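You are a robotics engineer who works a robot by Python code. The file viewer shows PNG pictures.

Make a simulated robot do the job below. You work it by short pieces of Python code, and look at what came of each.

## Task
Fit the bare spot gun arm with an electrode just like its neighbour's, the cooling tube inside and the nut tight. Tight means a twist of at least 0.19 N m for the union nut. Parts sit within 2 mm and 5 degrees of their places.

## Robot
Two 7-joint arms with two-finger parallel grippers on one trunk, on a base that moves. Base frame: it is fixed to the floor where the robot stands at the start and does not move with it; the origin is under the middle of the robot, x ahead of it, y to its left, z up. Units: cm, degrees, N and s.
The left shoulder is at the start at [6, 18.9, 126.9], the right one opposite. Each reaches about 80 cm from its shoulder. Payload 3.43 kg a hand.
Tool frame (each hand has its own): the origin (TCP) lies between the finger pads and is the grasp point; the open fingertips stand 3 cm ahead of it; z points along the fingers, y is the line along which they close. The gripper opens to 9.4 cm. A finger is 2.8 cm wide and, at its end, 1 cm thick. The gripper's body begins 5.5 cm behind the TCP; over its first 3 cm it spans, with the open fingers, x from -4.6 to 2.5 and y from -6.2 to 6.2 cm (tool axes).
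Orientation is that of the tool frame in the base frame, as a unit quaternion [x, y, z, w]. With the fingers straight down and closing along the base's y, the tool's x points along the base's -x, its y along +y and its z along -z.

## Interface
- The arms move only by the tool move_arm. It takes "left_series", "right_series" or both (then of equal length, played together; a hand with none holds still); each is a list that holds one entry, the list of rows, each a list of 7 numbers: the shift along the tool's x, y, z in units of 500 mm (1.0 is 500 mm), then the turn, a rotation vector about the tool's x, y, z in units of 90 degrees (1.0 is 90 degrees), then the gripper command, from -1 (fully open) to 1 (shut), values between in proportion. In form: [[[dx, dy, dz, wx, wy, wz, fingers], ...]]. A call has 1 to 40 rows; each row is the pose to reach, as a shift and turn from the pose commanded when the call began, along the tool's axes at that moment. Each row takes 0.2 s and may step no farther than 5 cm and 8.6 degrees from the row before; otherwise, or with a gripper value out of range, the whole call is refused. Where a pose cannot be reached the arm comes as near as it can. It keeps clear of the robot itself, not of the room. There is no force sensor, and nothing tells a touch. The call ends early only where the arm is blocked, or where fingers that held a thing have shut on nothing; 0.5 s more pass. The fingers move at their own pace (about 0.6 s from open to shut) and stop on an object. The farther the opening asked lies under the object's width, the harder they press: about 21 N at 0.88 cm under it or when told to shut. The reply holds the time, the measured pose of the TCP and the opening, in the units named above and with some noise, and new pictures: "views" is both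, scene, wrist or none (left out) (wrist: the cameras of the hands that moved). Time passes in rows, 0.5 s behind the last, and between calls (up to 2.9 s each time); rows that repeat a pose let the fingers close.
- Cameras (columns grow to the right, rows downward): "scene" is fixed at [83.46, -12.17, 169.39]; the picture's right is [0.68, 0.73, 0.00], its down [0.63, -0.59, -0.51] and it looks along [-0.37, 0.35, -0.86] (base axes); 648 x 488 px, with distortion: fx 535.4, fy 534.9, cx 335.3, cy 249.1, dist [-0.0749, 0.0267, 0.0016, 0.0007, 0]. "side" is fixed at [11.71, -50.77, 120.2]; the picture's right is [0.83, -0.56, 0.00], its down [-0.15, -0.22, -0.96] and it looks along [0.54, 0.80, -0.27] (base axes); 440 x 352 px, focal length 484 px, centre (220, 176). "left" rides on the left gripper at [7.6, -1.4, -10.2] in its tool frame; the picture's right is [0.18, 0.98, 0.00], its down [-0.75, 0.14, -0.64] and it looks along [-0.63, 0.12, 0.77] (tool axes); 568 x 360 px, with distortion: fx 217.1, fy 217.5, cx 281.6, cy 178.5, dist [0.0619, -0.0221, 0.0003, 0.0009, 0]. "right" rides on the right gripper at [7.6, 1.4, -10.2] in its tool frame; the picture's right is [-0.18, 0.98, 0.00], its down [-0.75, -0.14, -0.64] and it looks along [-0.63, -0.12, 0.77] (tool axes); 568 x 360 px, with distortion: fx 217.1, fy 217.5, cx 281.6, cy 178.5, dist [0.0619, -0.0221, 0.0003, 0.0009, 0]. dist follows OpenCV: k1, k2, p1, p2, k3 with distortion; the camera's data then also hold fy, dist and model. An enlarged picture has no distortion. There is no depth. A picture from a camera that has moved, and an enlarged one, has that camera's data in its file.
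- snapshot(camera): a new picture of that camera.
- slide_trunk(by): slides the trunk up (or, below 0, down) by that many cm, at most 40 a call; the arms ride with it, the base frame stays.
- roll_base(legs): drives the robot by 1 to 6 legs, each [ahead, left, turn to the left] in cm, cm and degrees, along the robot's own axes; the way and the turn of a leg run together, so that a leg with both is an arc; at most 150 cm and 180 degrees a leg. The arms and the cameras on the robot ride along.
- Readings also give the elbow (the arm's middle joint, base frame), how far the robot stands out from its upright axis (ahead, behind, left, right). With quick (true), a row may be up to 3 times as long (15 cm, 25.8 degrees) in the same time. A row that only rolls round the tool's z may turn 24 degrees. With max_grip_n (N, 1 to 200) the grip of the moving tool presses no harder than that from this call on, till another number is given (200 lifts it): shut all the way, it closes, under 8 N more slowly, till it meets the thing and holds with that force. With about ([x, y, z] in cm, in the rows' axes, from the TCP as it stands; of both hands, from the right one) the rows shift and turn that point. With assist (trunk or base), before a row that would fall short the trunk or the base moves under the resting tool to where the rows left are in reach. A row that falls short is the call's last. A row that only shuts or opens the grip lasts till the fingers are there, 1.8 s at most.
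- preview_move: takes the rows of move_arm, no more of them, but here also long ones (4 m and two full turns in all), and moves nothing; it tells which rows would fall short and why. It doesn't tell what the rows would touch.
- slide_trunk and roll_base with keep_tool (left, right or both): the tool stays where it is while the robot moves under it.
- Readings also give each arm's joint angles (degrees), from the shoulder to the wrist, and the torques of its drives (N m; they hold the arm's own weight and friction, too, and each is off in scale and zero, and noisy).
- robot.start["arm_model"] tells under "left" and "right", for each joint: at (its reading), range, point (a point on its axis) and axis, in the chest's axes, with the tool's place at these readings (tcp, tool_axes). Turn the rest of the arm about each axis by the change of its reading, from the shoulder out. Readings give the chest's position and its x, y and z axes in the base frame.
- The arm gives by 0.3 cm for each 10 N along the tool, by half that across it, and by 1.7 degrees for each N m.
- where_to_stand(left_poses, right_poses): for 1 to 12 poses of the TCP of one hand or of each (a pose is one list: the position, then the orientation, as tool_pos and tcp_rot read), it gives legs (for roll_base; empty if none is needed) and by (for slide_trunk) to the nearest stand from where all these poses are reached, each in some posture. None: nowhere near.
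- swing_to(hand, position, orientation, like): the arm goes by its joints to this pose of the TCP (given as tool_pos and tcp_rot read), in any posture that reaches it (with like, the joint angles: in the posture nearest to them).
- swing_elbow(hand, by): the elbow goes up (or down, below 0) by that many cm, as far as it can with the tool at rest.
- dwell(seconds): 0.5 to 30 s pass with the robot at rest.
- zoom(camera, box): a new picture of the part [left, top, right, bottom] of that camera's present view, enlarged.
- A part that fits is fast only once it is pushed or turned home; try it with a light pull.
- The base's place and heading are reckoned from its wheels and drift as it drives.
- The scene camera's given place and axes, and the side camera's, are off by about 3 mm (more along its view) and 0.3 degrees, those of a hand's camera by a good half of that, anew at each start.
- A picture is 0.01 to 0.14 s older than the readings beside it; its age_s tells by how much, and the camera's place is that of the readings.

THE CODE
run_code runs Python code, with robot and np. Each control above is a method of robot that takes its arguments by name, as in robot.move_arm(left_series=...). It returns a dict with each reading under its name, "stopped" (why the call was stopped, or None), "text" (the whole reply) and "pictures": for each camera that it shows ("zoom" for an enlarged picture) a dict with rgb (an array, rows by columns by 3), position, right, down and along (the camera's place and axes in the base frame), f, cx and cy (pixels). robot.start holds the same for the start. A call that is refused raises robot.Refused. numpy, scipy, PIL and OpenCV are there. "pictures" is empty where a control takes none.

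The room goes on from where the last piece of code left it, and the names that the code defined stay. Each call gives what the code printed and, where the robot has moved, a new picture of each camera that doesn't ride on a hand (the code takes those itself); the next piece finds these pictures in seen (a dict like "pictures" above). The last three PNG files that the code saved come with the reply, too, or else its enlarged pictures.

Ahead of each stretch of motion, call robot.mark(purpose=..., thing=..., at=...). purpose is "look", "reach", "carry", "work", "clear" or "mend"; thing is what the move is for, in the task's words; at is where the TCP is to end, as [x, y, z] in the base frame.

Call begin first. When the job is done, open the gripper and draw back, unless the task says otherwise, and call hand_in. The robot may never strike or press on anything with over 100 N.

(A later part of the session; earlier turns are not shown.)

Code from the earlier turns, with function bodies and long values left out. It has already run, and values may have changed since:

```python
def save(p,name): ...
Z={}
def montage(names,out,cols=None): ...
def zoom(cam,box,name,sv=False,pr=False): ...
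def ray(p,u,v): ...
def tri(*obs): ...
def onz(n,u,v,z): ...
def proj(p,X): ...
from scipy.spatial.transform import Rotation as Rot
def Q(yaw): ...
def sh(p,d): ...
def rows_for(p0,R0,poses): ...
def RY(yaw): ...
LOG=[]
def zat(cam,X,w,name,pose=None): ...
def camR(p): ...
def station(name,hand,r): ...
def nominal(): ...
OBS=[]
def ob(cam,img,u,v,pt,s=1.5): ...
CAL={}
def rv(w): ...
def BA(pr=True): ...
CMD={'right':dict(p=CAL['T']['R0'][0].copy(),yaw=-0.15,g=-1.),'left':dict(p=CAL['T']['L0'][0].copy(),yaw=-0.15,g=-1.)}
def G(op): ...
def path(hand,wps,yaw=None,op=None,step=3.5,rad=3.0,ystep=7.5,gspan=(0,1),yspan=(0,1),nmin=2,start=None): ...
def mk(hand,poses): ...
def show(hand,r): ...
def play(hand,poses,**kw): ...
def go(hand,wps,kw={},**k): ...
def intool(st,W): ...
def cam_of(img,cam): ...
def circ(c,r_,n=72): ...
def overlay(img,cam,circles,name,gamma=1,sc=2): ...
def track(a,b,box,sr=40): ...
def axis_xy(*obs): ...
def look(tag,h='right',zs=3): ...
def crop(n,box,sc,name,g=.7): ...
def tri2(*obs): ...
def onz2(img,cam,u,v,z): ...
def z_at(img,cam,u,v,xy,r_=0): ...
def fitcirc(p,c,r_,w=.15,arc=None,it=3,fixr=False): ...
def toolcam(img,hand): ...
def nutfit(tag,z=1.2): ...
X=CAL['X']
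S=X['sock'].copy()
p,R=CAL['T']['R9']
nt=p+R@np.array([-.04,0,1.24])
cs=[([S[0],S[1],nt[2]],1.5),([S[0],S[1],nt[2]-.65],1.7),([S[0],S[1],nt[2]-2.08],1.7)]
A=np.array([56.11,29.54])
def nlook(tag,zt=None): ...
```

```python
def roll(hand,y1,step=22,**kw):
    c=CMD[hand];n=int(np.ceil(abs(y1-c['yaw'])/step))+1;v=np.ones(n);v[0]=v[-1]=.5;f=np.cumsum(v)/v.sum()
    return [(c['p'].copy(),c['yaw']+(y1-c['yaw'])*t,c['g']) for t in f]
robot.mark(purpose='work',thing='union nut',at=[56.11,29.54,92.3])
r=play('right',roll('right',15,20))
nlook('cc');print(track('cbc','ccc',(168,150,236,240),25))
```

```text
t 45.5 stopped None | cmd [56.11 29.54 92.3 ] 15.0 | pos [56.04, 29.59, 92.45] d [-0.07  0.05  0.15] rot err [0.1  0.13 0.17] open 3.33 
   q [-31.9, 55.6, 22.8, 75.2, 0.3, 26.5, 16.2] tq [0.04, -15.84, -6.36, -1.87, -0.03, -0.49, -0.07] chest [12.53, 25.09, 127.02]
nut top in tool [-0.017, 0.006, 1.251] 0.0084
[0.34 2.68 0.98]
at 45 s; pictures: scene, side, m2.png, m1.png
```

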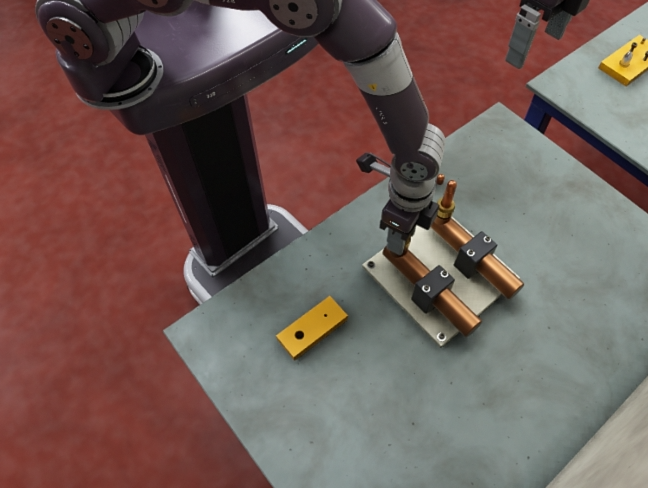

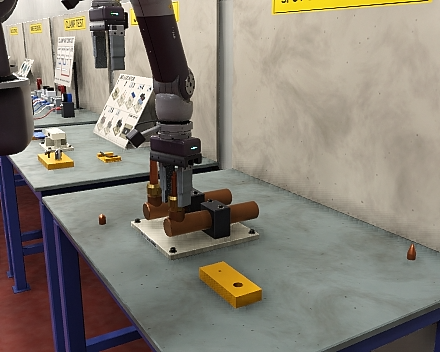

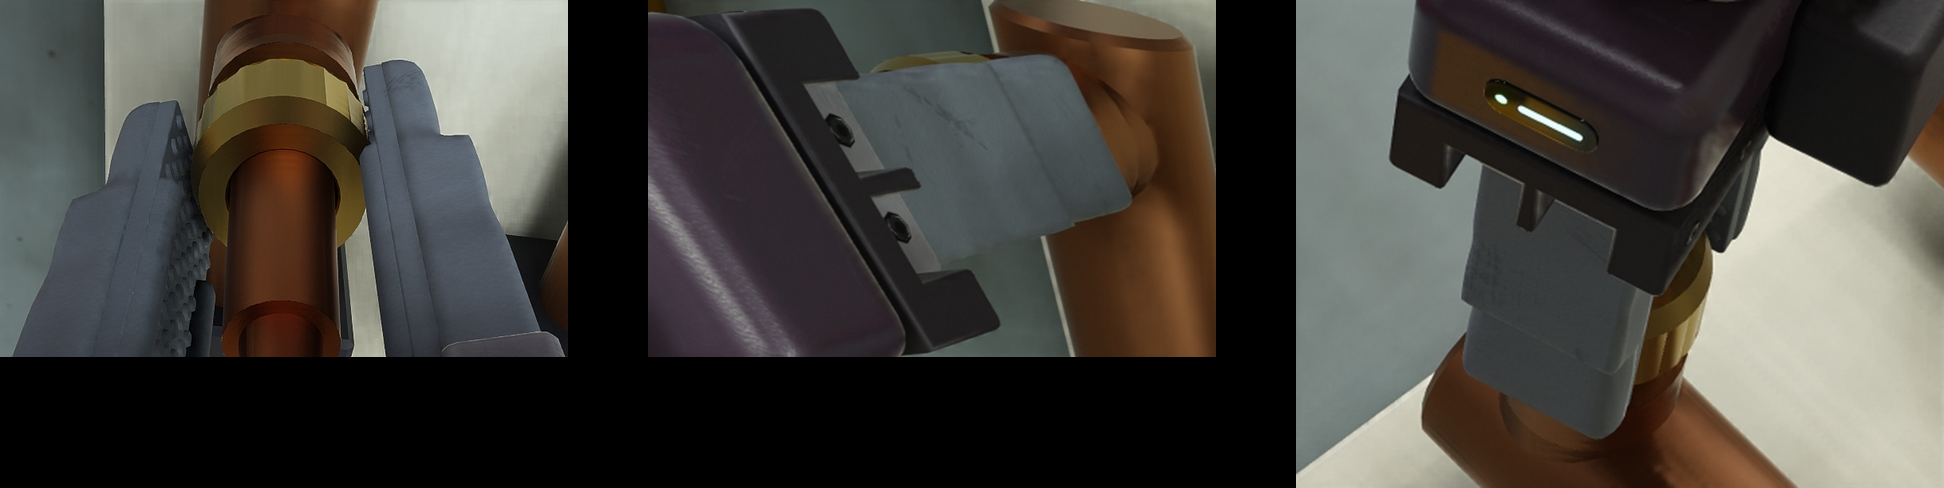

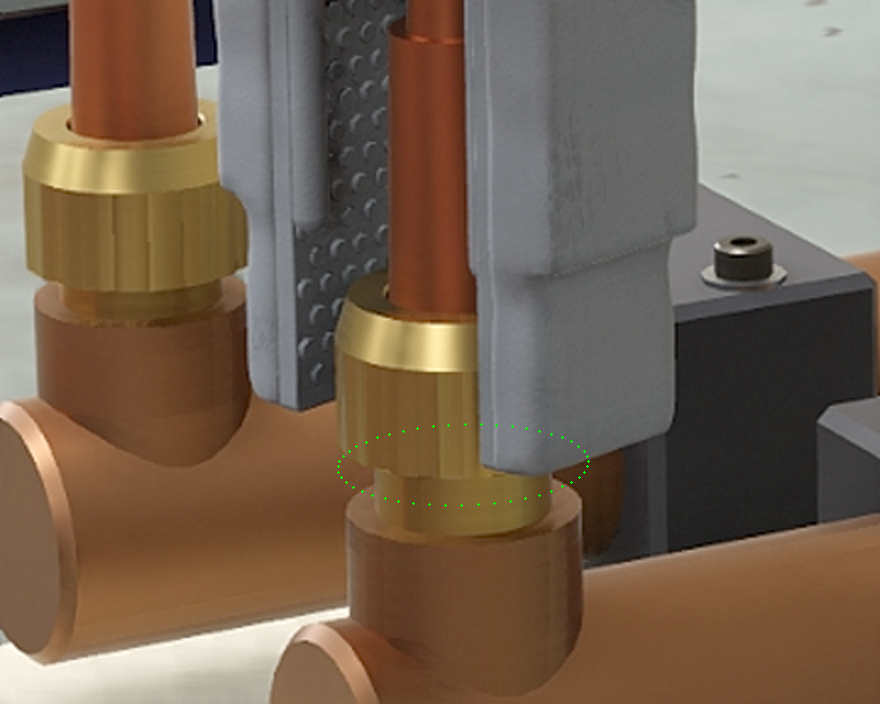

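```python
def rollp(p,y0,y1,g,step=23.5):
    s=np.sign(y1-y0);n=int(np.ceil((abs(y1-y0)-16)/step))
    return [(np.array(p,float),y,g) for y in list(np.linspace(y0+8*s,y1-8*s,n+1))+[y1]]
def stroke(z,y0,y1,dz=.08):
    c=CMD['right'];p=np.array([*A,z])
    return [(c['p'],c['yaw'],G(4.6))]+rollp(p,c['yaw'],y0,G(4.6))+[(p,y0,1.)]+rollp(p-[0,0,dz],y0,y1,1.)
robot.mark(purpose='work',thing='union nut',at=[56.11,29.54,92.2])
r=play('right',rollp([*A,92.33],15,-134,1.))
ps=stroke(92.28,198,-134);t=robot.preview_move(right_series=[mk('right',ps)])['text'];print(len(ps),t)
assert 'every row' in t
r=play('right',ps)
nlook('cd')
```

```text
t 47.4 stopped None | cmd [56.11 29.54 92.33] -134 | pos [56.12, 29.63, 92.43] d [0.01 0.09 0.1 ] rot err [-0.07  0.47 -0.2 ] open 3.35 
   q [-31.9, 57.5, 18.9, 77.8, 0.2, 26.1, 165.7] tq [0.0, -17.53, -6.82, -1.44, 0.03, -0.51, -0.1] chest [12.44, 25.12, 126.93]
34 every row is in reach
t 55.5 stopped None | cmd [56.11 29.54 92.2 ] -134 | pos [56.14, 29.58, 92.09] d [ 0.03  0.04 -0.11] rot err [ 0.15 -0.06 -0.1 ] open 3.33 
   q [-32.0, 57.1, 20.3, 77.3, 0.2, 25.1, 165.6] tq [0.63, -18.89, -7.0, -1.1, -0.11, 0.19, -0.1] chest [12.68, 25.15, 126.88]
nut top in tool [-0.33, -0.08, 1.617] 0.0159
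at 55 s; pictures: scene, side, m2.png, m1.png
```

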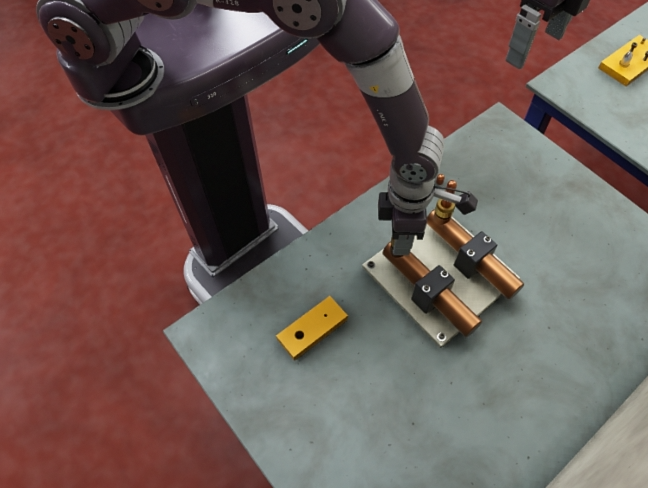

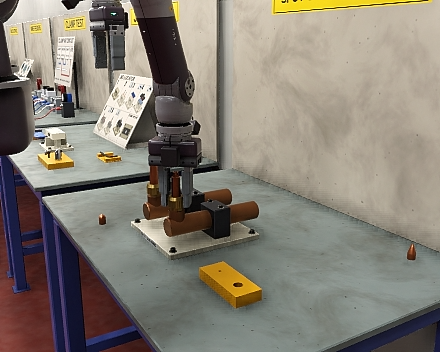

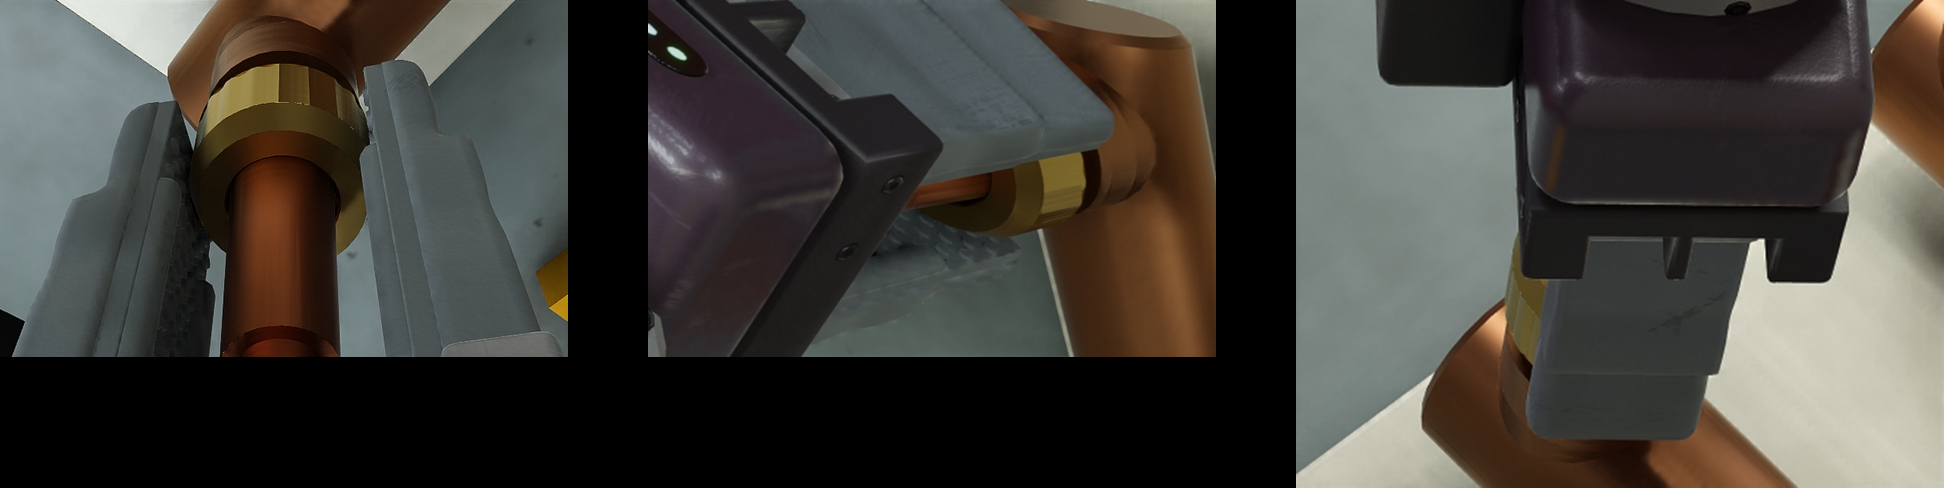

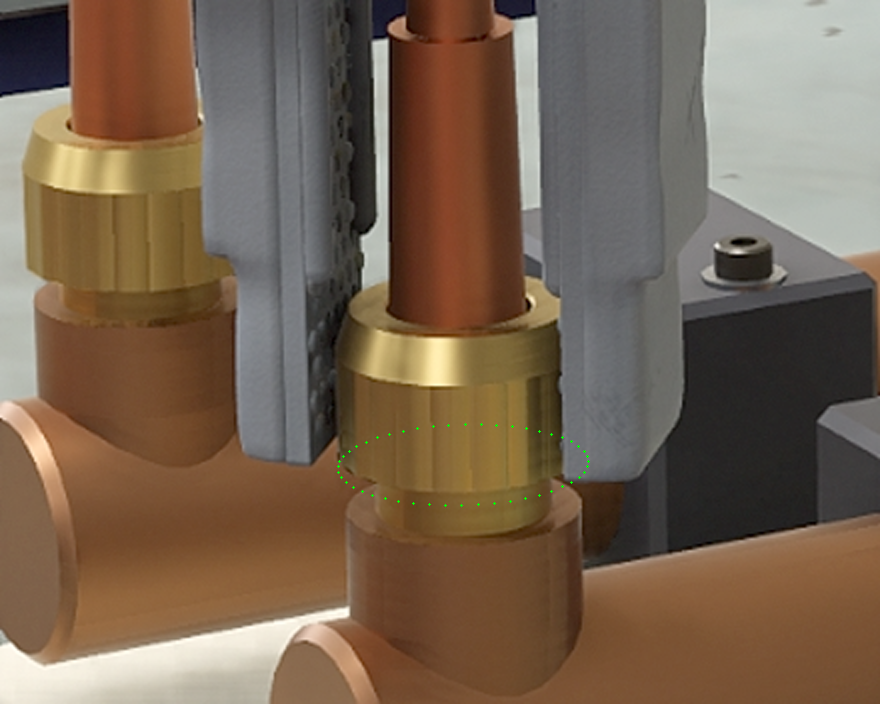

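```python
print(track('cbc','cdc',(175,150,236,240),25))
robot.mark(purpose='work',thing='union nut',at=[56.11,29.54,91.95])
r=play('right',stroke(92.08,198,-134,.12))
nlook('ce');print(track('cdc','cec',(180,160,270,250),25))
```

```text
[1.48 9.86 0.95]
t 63.5 stopped None | cmd [56.11 29.54 91.96] -134 | pos [56.11, 29.46, 91.97] d [ 0.   -0.08  0.01] rot err [ 0.15 -0.06 -0.2 ] open 3.34 
   q [-31.9, 57.2, 21.2, 76.2, 0.3, 25.2, 165.6] tq [0.01, -18.28, -7.22, -2.02, 0.0, -0.35, -0.1] chest [12.36, 25.16, 126.99]
nut top in tool [0.014, 0.0, 0.961] 0.0061
[0.09 4.92 0.97]
at 63 s; pictures: scene, side, m2.png, m1.png
```

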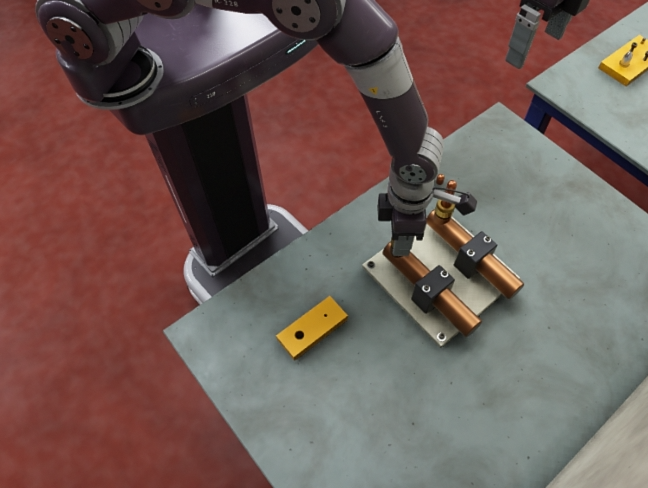

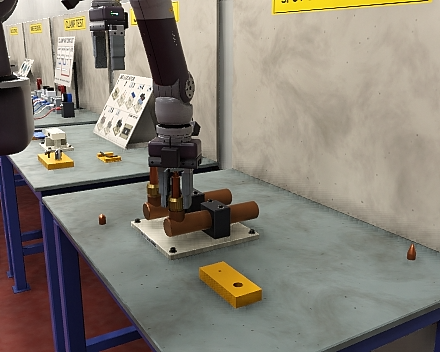

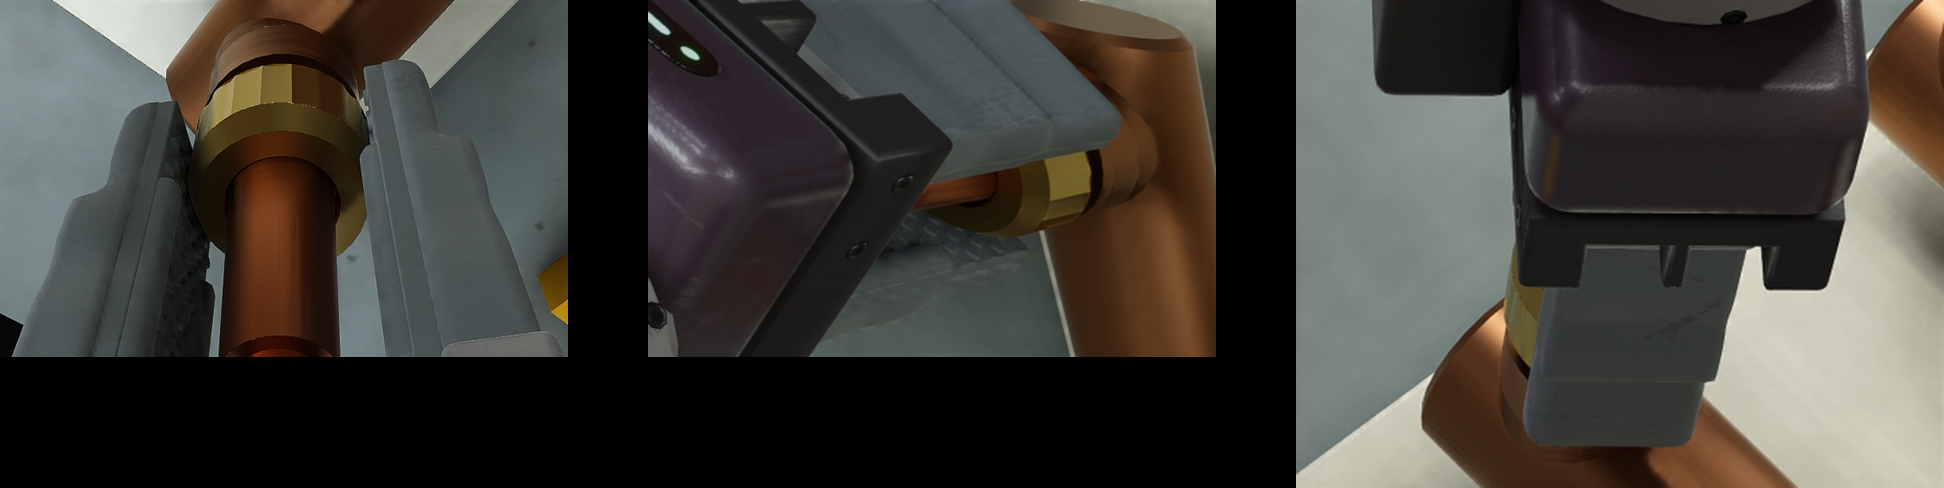

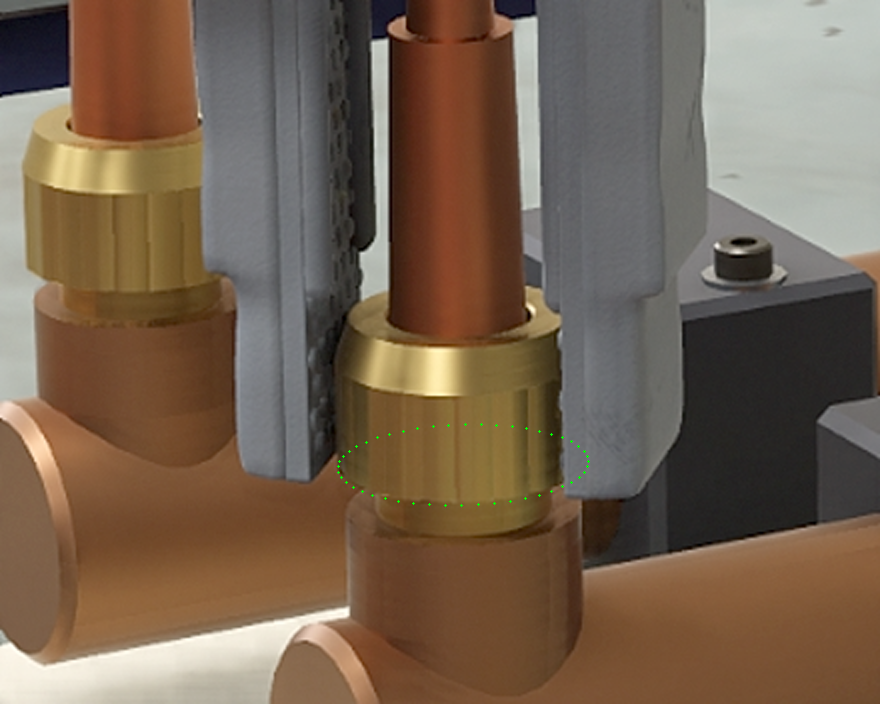

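```python
robot.mark(purpose='work',thing='union nut',at=[56.11,29.54,91.9])
c=CMD['right'];p=np.array([*A,91.93])
r=play('right',[(c['p'],c['yaw'],G(4.6))]+rollp(p,c['yaw'],120,G(4.6))+[(p,120,1.)])
FB=[245,108,315,152];zoom('right',FB,'f0')
r=play('right',rollp(p-[0,0,.04],120,20,1.));zoom('right',FB,'f1')
nlook('cf');print(track('cec','cfc',(175,165,240,255),25))
montage(['f0','f1'],'m2.png')
```

```text
t 68.1 stopped None | cmd [56.11 29.54 91.93] 120 | pos [56.14, 29.47, 92.02] d [ 0.03 -0.07  0.09] rot err [-0.2   0.11  0.16] open 3.25 
   q [-32.1, 56.5, 22.8, 74.7, -0.5, 26.2, -87.8] tq [-0.1, -18.0, -7.13, -1.93, -0.1, -0.17, -0.04] chest [12.37, 25.16, 126.99]
t 69.8 stopped None | cmd [56.11 29.54 91.89] 20 | pos [56.23, 29.57, 91.91] d [0.12 0.03 0.02] rot err [-0.02  0.11  0.15] open 3.37 
   q [-32.0, 58.3, 18.8, 77.7, 0.0, 25.1, 11.5] tq [0.66, -16.96, -6.19, -1.07, 0.14, 0.42, 0.09] chest [12.41, 25.2, 126.98]
nut top in tool [0.073, 0.003, 1.001] 0.0069
[-0.84  1.23  0.95]
at 70 s; pictures: scene, side, m1.png, m2.png
```

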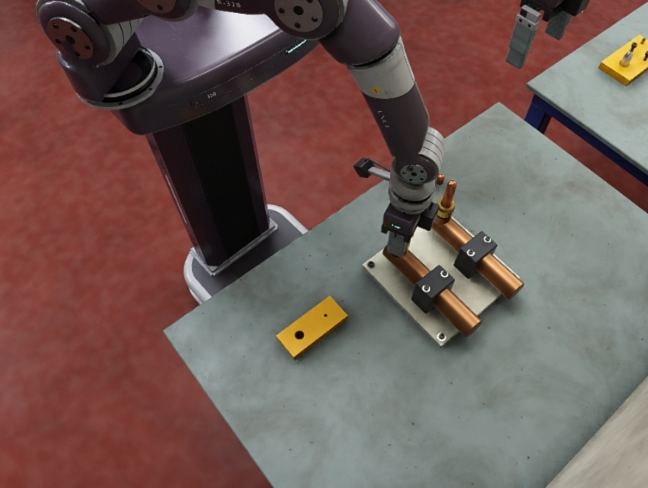

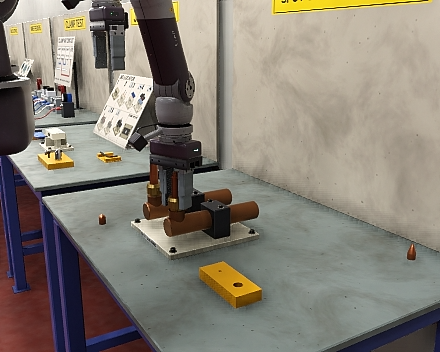

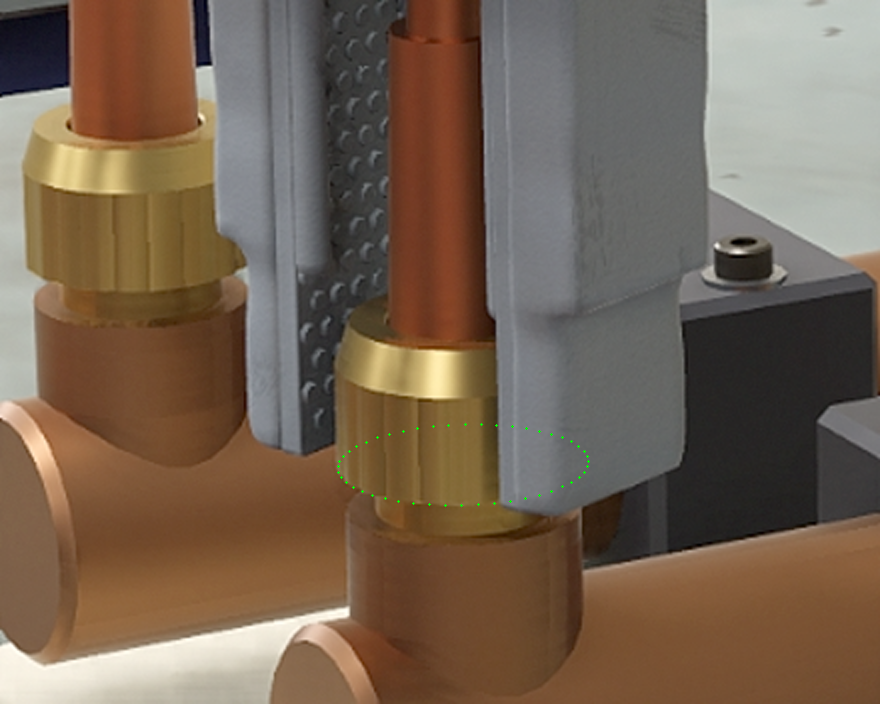

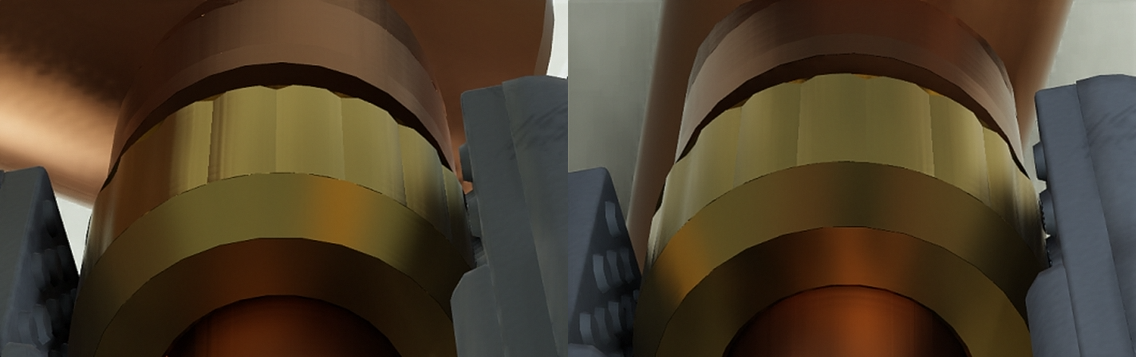

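```python
z7=np.array([l['right_joint torques'][6] for l in LOG[:-1]]);print('zero',z7.mean(),z7.std())
robot.mark(purpose='work',thing='union nut',at=[56.11,29.54,91.9])
SB=[164,199,189,219];zoom('side',SB,'g0');names=['g0'];fn=['f1']
p=CMD['right']['p']
for k,y in enumerate((14,8,2)):
    r=play('right',[(p,y+3,1.),(p,y,1.)]);print('   twist',r['right_joint torques'][6]-z7.mean())
    zoom('side',SB,'g%d'%(k+1));zoom('right',FB,'f%d'%(k+2));names.append('g%d'%(k+1));fn.append('f%d'%(k+2))
    if r['right_joint torques'][6]-z7.mean()>.36: break
for n in names: crop(n,(0,0,440,352),1,n+'_',.65)
montage([n+'_' for n in names],'m1.png',2);montage(fn,'m2.png',2)
```

```text
zero -0.08800000000000001 0.04300387579432037
t 70.5 stopped None | cmd [56.11 29.54 91.89] 14 | pos [55.95, 29.53, 91.94] d [-0.16 -0.01  0.05] rot err [-0.03  0.23  0.25] open 3.35 
   q [-32.0, 58.4, 18.8, 77.6, 0.1, 25.4, 17.4] tq [0.22, -17.74, -7.02, -1.49, 0.01, 0.0, 0.11] chest [12.38, 25.18, 126.99]
   twist 0.198
t 71.2 stopped None | cmd [56.11 29.54 91.89] 8 | pos [56.06, 29.6, 91.92] d [-0.05  0.06  0.03] rot err [0.11 0.01 0.15] open 3.33 
   q [-31.9, 58.3, 18.9, 77.5, 0.3, 25.1, 23.2] tq [-0.05, -16.95, -6.12, -1.05, -0.1, -0.04, -0.16] chest [12.37, 25.15, 127.0]
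   twist -0.072
t 71.9 stopped None | cmd [56.11 29.54 91.89] 2 | pos [55.91, 29.56, 91.88] d [-0.2   0.02 -0.01] rot err [-0.    0.11  0.75] open 3.3 
   q [-32.0, 58.2, 19.0, 77.6, 0.0, 25.1, 29.1] tq [0.57, -17.65, -7.17, -1.66, 0.26, -0.13, 0.38] chest [12.35, 25.16, 126.98]
   twist 0.468
at 72 s; pictures: scene, side, m1.png, m2.png
```

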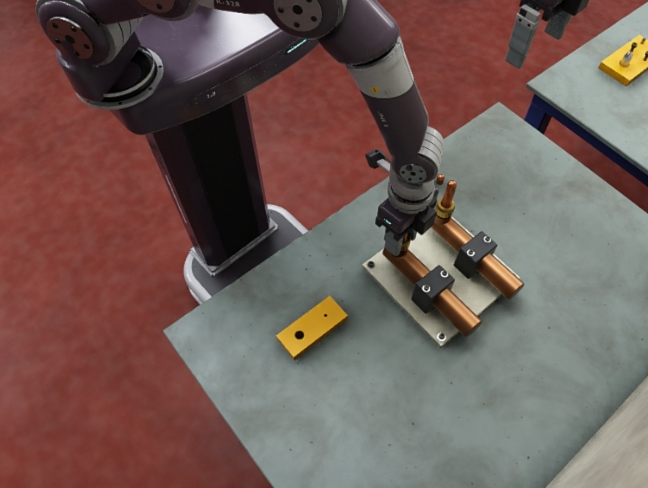

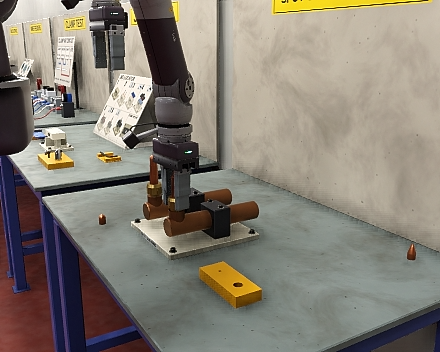

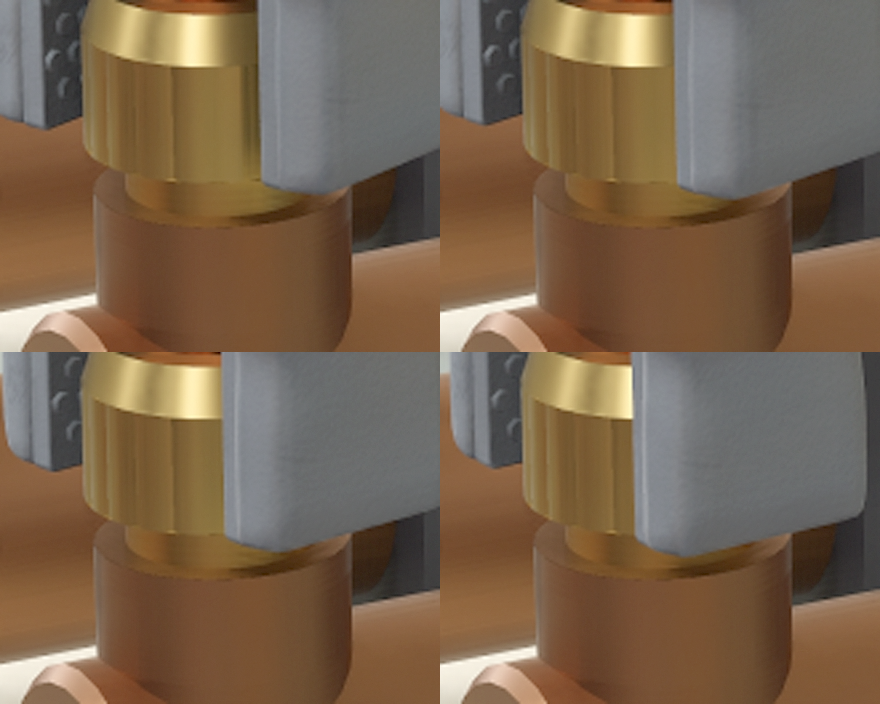

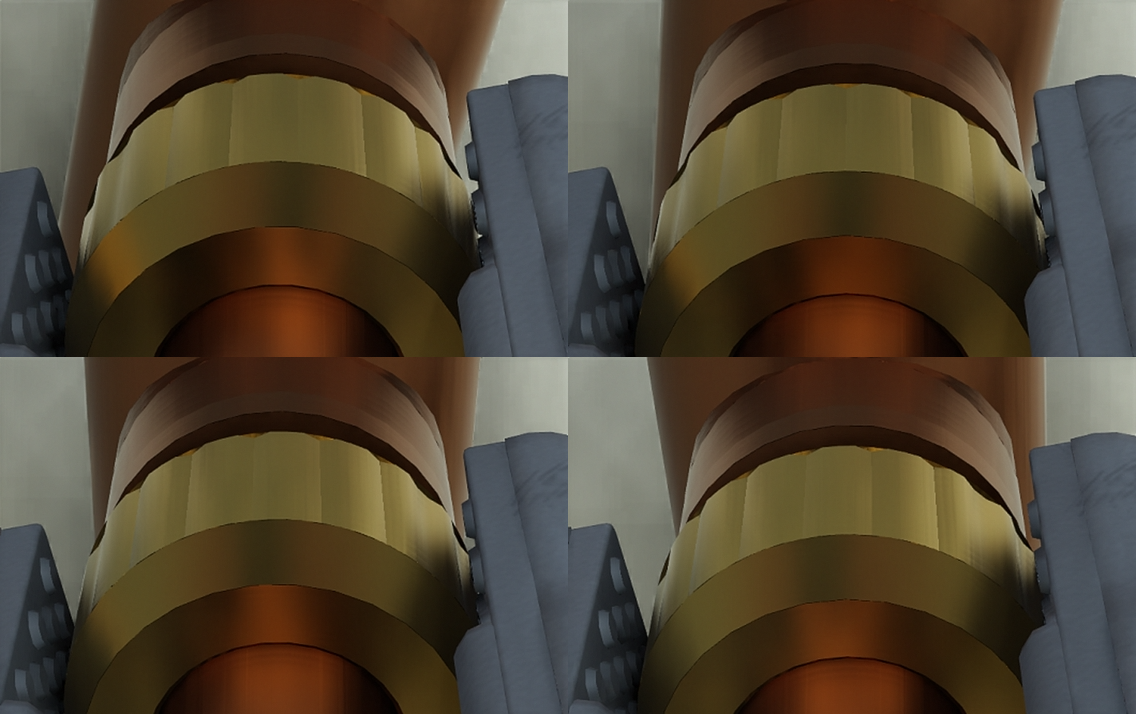

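```python
X=CAL['X']
Cxy=axis_xy(('b1','side',(174.5,190),(227,190)),('d2','scene',(228,108),(288,118)));print(Cxy,X['captop'])
Lp=np.mean([l['left_tool_pos'] for l in LOG],0);Lr=Rot.from_quat([l['left_tcp_rot'] for l in LOG]).mean();print(Lp,np.degrees((Lr*RY(0).inv()).as_rotvec()),CMD['left'])
CMD['left']['p']=Lp;CMD['left']['yaw']=float(np.degrees((Lr*RY(0).inv()).as_rotvec())[2])
def play2(pl,pr):
    n=max(len(pl),len(pr));pl=pl+[pl[-1]]*(n-len(pl));pr=pr+[pr[-1]]*(n-len(pr))
    kw=dict(left_series=[mk('left',pl)],right_series=[mk('right',pr)]);t=robot.preview_move(**kw)['text'];print(t);assert 'every row' in t
    r=robot.move_arm(**kw);LOG.append(r)
    for h,ps in(('left',pl),('right',pr)):
        p,y,g=ps[-1];CMD[h]=dict(p=np.array(p,float),yaw=y,g=g);show(h,r)
    if r['stopped']: print(r['text']);raise RuntimeError
    return r
robot.mark(purpose='clear',thing='union nut',at=[56.11,29.54,91.9])
r=play('right',[(CMD['right']['p'],2,G(5))])
tg=[float(Cxy[0]),float(Cxy[1]),83.45]
robot.mark(purpose='reach',thing='domed electrode cap',at=tg)
pl=path('left',[[tg[0],tg[1],92],tg],op=3.8,gspan=(0,.6),step=4)
pr=path('right',[[A[0],A[1],104],[56,5,104]],step=4,nmin=len(pl))
r=play2(pl,pr)
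station('L1','left',r)
C=np.array([*Cxy,81])
zat('left',C,140,'da');zat('side',C,44,'db');zat('scene',C,50,'dc');zat('side',S+[0,0,4],56,'dd');zat('scene',S+[0,0,4],56,'de')
montage(['da','L1','db','dc','dd','de'],'m1.png',2)
```

```text
[48.45 51.15] [48.4  51.01 82.21]
[ 54.84  57.5  117.44] [-0.   -0.06 -0.23] {'p': array([ 54.75,  57.47, 117.52]), 'yaw': -0.15, 'g': -1.0}
t 72.4 stopped None | cmd [56.11 29.54 91.89] 2 | pos [56.18, 29.57, 91.86] d [ 0.07  0.03 -0.03] rot err [-0.    0.23  0.18] open 4.98 
   q [-32.0, 58.4, 18.9, 77.4, 0.0, 25.4, 29.7] tq [0.26, -17.6, -6.94, -1.3, -0.07, 0.02, -0.13] chest [12.41, 25.18, 126.99]
every row is in reach
t 76.0 stopped None | cmd [48.45 51.15 83.45] -0.2 | pos [48.39, 51.19, 83.59] d [-0.06  0.04  0.14] rot err [-0.11  0.23 -0.  ] open 3.83 
   q [14.0, 62.5, 26.5, 96.9, -0.4, -5.9, -13.5] tq [0.52, -16.1, -8.61, -0.46, -0.13, 0.22, 0.02] chest [12.61, 25.13, 127.25]
t 76.0 stopped None | cmd [ 56.   5. 104.] 2.0 | pos [56.02, 5.09, 104.0] d [0.02 0.09 0.  ] rot err [-0.11 -0.   -0.05] open 4.98 
   q [1.4, 29.0, 26.3, 98.8, -0.2, 26.0, -3.4] tq [0.36, -14.52, -6.86, -1.36, 0.02, 0.04, -0.12] chest [12.61, 25.13, 127.25]
at 76 s; pictures: scene, side, m1.png
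```

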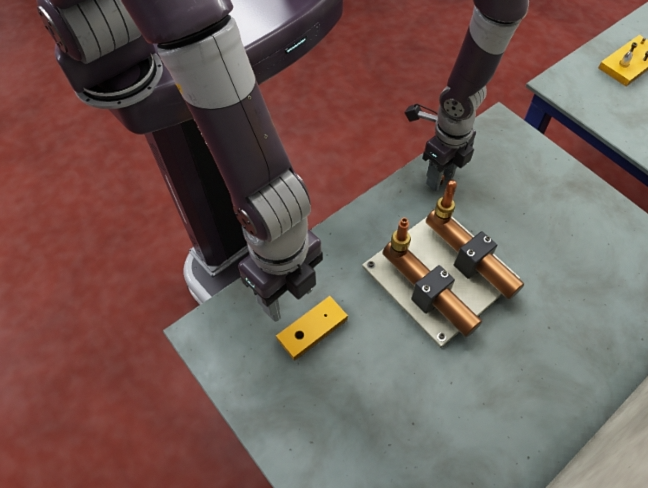

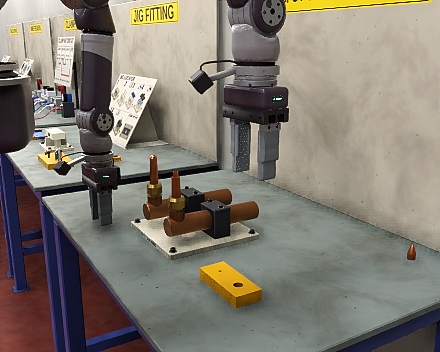

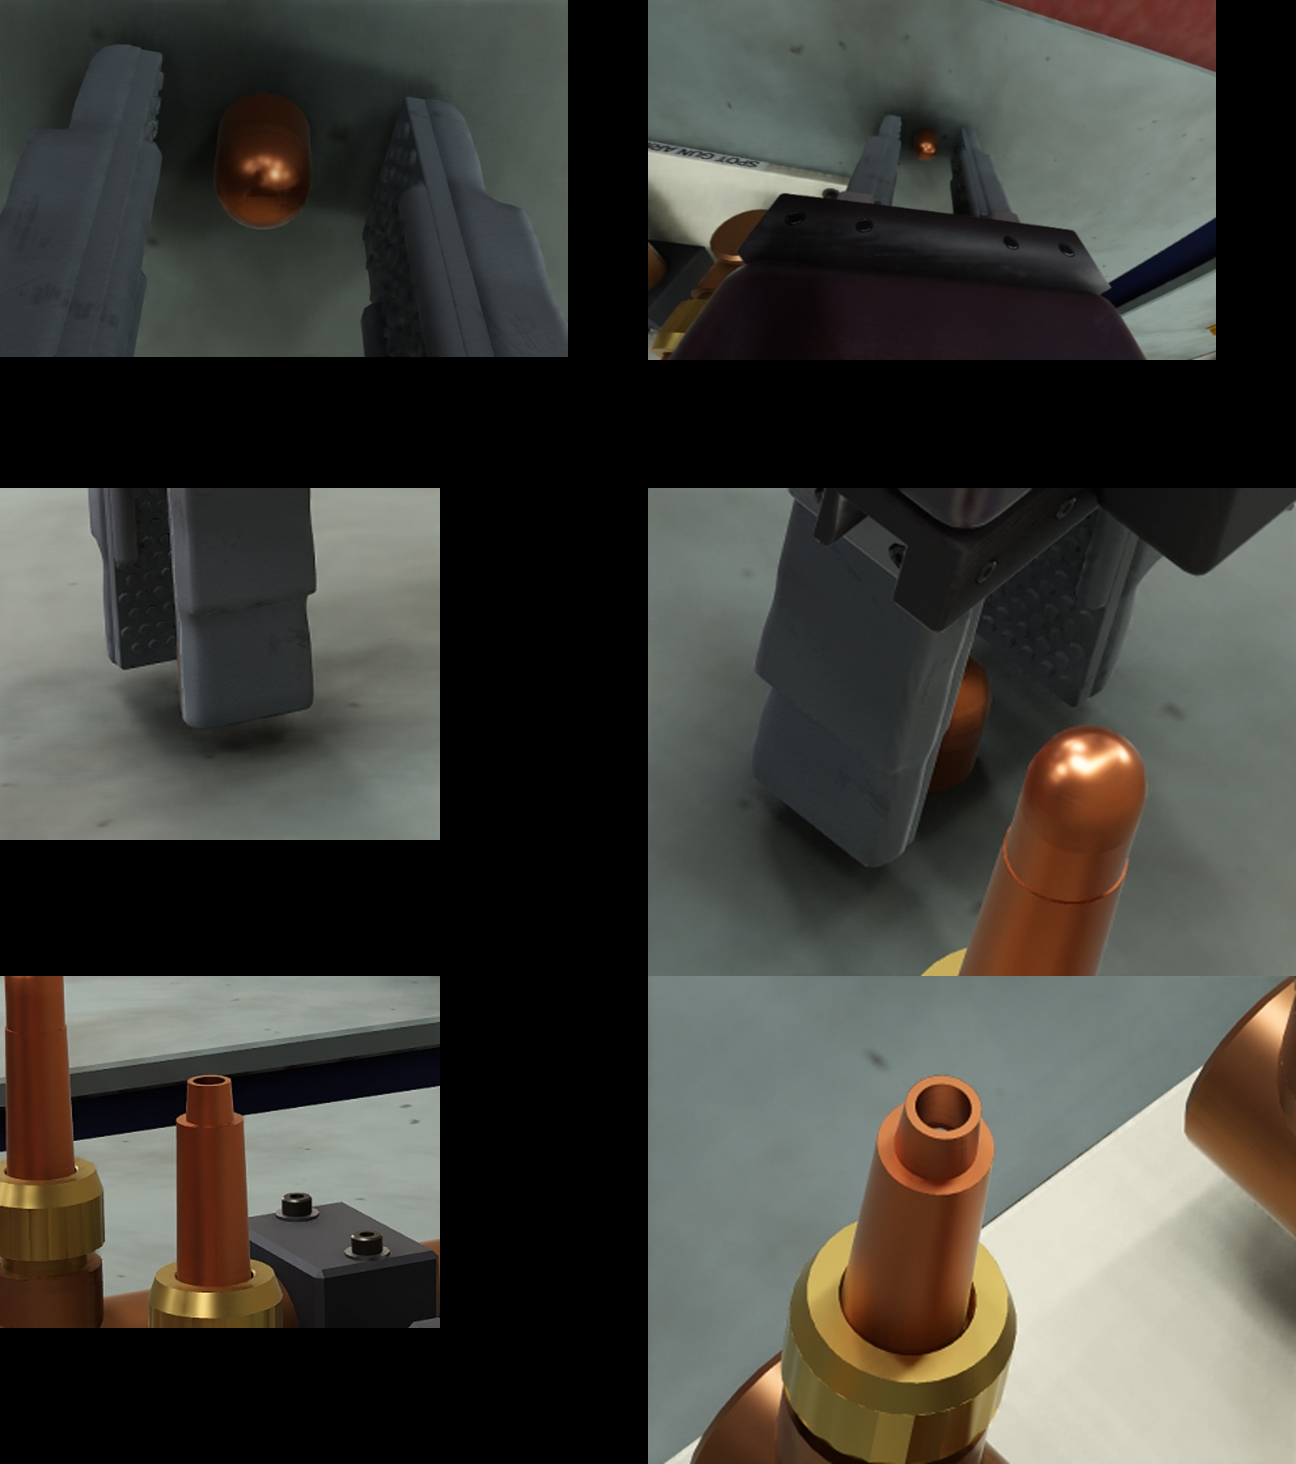

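```python
ob('L0','pb',340.5,150,'sock',3);ob('L0','vb',503,131,'sock',3);ob('L0','vb',155,55,'H4',3)
ob('L1','da',162,54,('L1',1,-1),2);ob('L1','da',406,97,('L1',1,1),2);ob('L1','da',363,228,('L1',-1,1),4)
ob('side','db',123,181,('L1',1,1),2);ob('side','db',182,234,('L1',1,-1),2);ob('scene','dc',428,219,('L1',-1,1),2.5);ob('scene','dc',268,349,('L1',-1,-1),2.5)
ob('side','dd',209,104,'shanktop3',1);ob('scene','de',295.5,131,'shanktop3',1)
OBS[:]=[o for o in OBS if o[3] not in('captop','nbtop')]
ob('L1','da',264,133,'capbase',3);ob('side','b1',202,209,'capbase',1.5);ob('scene','d2',256,111,'capbase',2)
ob('L1','da',339,131,'speck',3);ob('scene','d2',262,87,'speck',30)
OBS[:]=[o for o in OBS if o[3]!='speck']
BA(False);X=CAL['X'];S=X['sock'].copy();print(CAL['x'][18:24],X['capbase'],X['shanktop3'],S,CAL['T']['L1'][0],intool('L1',X['capbase']))
print(fitcirc(toolcam('da','left'),intool('L1',X['capbase']),.8,.1,arc=range(-90,90,4),fixr=True))
cs=[(X['capbase'],.8),(X['capbase']+[0,0,1.4],.8)]
overlay('da','L1',cs,'o0',.7);overlay('b1','side',cs,'o1');overlay('d2','scene',cs,'o2')
Z['o0']['rgb']=Z['o0']['rgb'][100:550,300:800];Z['o1']['rgb']=Z['o1']['rgb'][200:550,280:530];Z['o2']['rgb']=Z['o2']['rgb'][:350,400:650];montage(['o0','o1','o2'],'m1.png')
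```

```text
[-0.03  0.09 -0.   -0.07 -0.14 -0.14] [48.39 51.02 80.03] [56.08 29.52 96.03] [56.13 29.54 89.89] [48.34 51.15 83.55] [-0.06 -0.13  3.52]
(array([-0.07, -0.11,  3.52]), 0.8, np.float64(0.0028940277257953895))
at 76 s; pictures: m1.png
```

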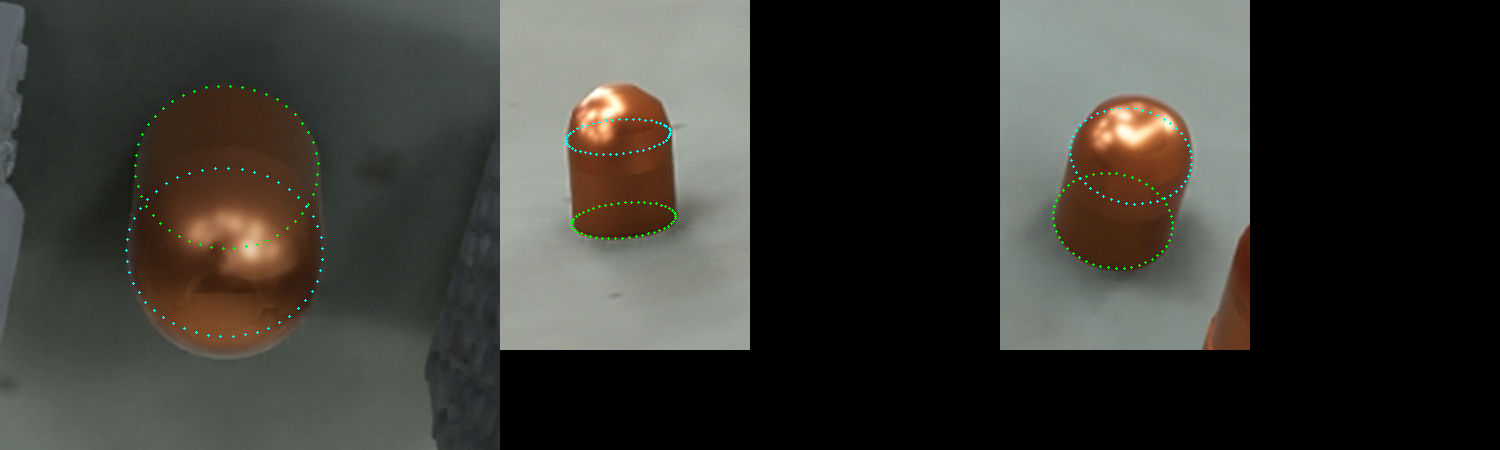

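```python
yl=CMD['left']['yaw'];p=CMD['left']['p']+RY(yl).apply([-.06,-.12,0.22])
robot.mark(purpose='reach',thing='domed electrode cap',at=p.tolist())
r=play('left',[(p,yl,G(2.6)),(p,yl,1.)])
CB=[225,105,335,175];zoom('left',CB,'ea')
assert 1.3<r['left_opening']<1.7
T3=X['shanktop3'];B=np.array([T3[0]+.08,T3[1]])
robot.mark(purpose='carry',thing='domed electrode cap',at=[float(B[0]),float(B[1]),98.3])
ps=path('left',[[p[0],p[1]-1,102],[B[0],B[1],102.5],[B[0],B[1],99.75]],step=4,rad=5)
t=robot.preview_move(left_series=[mk('left',ps)])['text'];print(t);assert 'every row' in t
r=play('left',ps)
station('L2','left',r)
def clook(tag):
    zoom('left',CB,tag+'a');zat('right',T3,80,tag+'b');zoom('side',[146,147,198,189],tag+'c');zoom('scene',[380,196,432,235],tag+'d')
    montage([tag+k for k in 'abcd'],'m1.png',2)
clook('eb');zat('left',S+[-2,0,0],240,'ec');montage(['ea','ec'],'m2.png')
```

```text
t 76.6 stopped None | cmd [48.51 51.03 83.23] -0.2 | pos [48.34, 51.04, 83.37] d [-0.17  0.01  0.14] rot err [-0.11  0.23 -0.  ] open 1.52 
   q [13.7, 62.8, 26.5, 96.4, -0.2, -5.6, -13.4] tq [-0.41, -15.62, -7.74, -0.46, -0.03, 0.05, 0.0] chest [12.46, 24.97, 127.24]
every row is in reach
t 79.6 stopped None | cmd [56.16 29.52 99.75] -0.2 | pos [55.99, 29.36, 100.0] d [-0.17 -0.16  0.25] rot err [-0.11  0.23 -0.  ] open 1.52 
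   q [-20.8, 40.6, 20.4, 94.6, 0.2, 24.5, 20.7] tq [-0.39, -17.35, -12.09, -2.82, 0.02, 0.01, -0.02] chest [12.61, 24.8, 126.93]
at 80 s; pictures: scene, side, m1.png, m2.png
```

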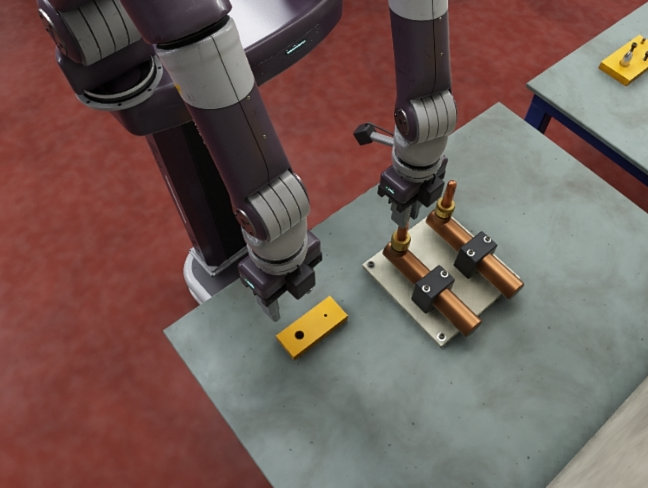

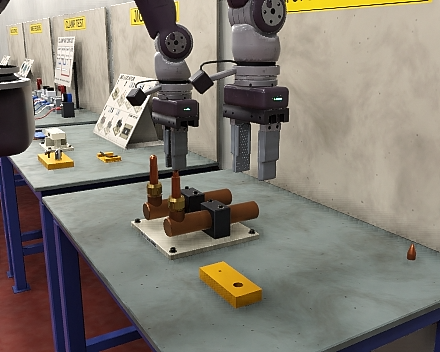

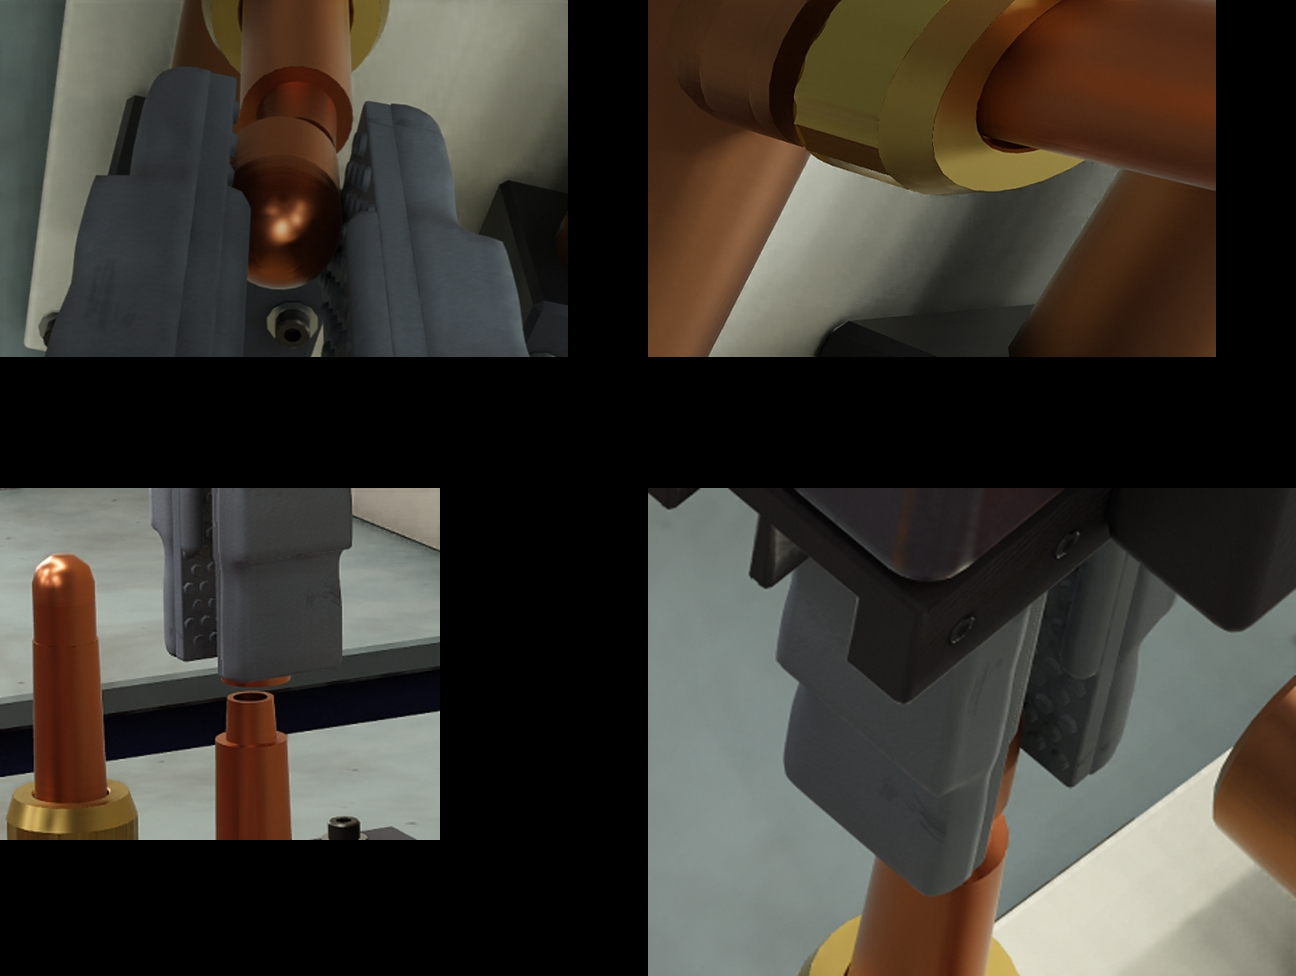

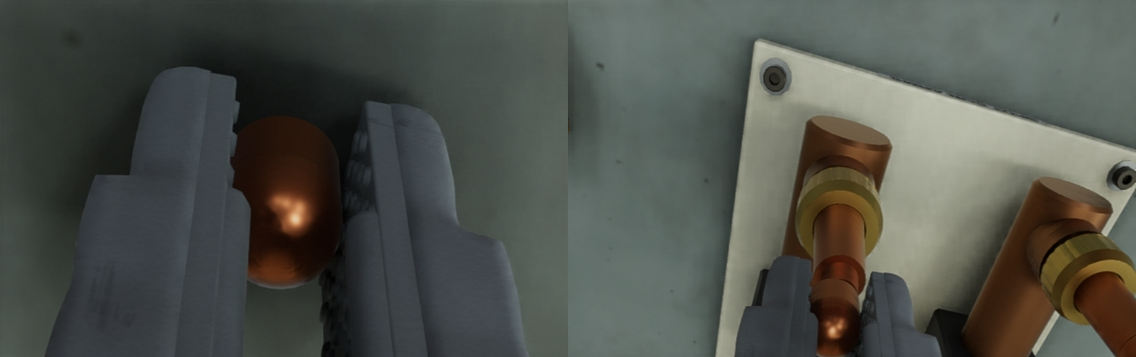

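```python
ob('L2','ec',206,78,'bolt1');ob('L2','eba',292.5,334,'cb1');ob('L2','eba',236,77,('L2',1,-1),2);ob('L2','eba',365,101,('L2',1,1),2)
ob('side','ebc',184,173,('L2',1,1),2);ob('side','ebc',219,189,('L2',1,-1),2);ob('scene','ebd',423,299,('L2',-1,1),2.5);ob('scene','ebd',336,383,('L2',-1,-1),2.5)
BA(False);X=CAL['X'];T3=X['shanktop3'];print(CAL['x'][18:24],T3,CAL['T']['L2'][0],intool('L2',T3))
sh_=fitcirc(toolcam('eba','left'),intool('L2',T3-[0,0,1.1]),.85,.1,arc=range(-80,80,4));print('shoulder',sh_)
cb=fitcirc(toolcam('eba','left'),[0,0,3.3],.8,.1,arc=range(-30,70,4),fixr=True);print('cap base',cb)
p,R=CAL['T']['L2'];cw=p+R@cb[0];print(cw,T3-cw)
cs=[(cw,.8),(T3,.54),(T3-[0,0,1.1],.85)]
overlay('eba','L2',cs,'o0',.7,3);overlay('ebc','side',cs,'o1',.7,4);overlay('ebd','scene',cs,'o2',.7,3)
Z['o0']['rgb']=Z['o0']['rgb'][100:700,650:1150];Z['o1']['rgb']=Z['o1']['rgb'][600:1150,780:1250];Z['o2']['rgb']=Z['o2']['rgb'][700:1300,750:1200];montage(['o0','o1','o2'],'m1.png')
```

```text
[-0.03  0.1   0.01 -0.08 -0.15 -0.15] [56.06 29.52 96.04] [56.07 29.33 99.93] [-0.01  0.2   3.88]
shoulder (array([-0.07,  0.22,  4.98]), np.float64(0.8397263392179386), np.float64(0.0023563932685445876))
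cap base (array([-0.  , -0.02,  3.3 ]), 0.8, np.float64(0.002889649754578172))
[56.05 29.31 96.63] [ 0.01  0.21 -0.58]
at 80 s; pictures: m1.png
```

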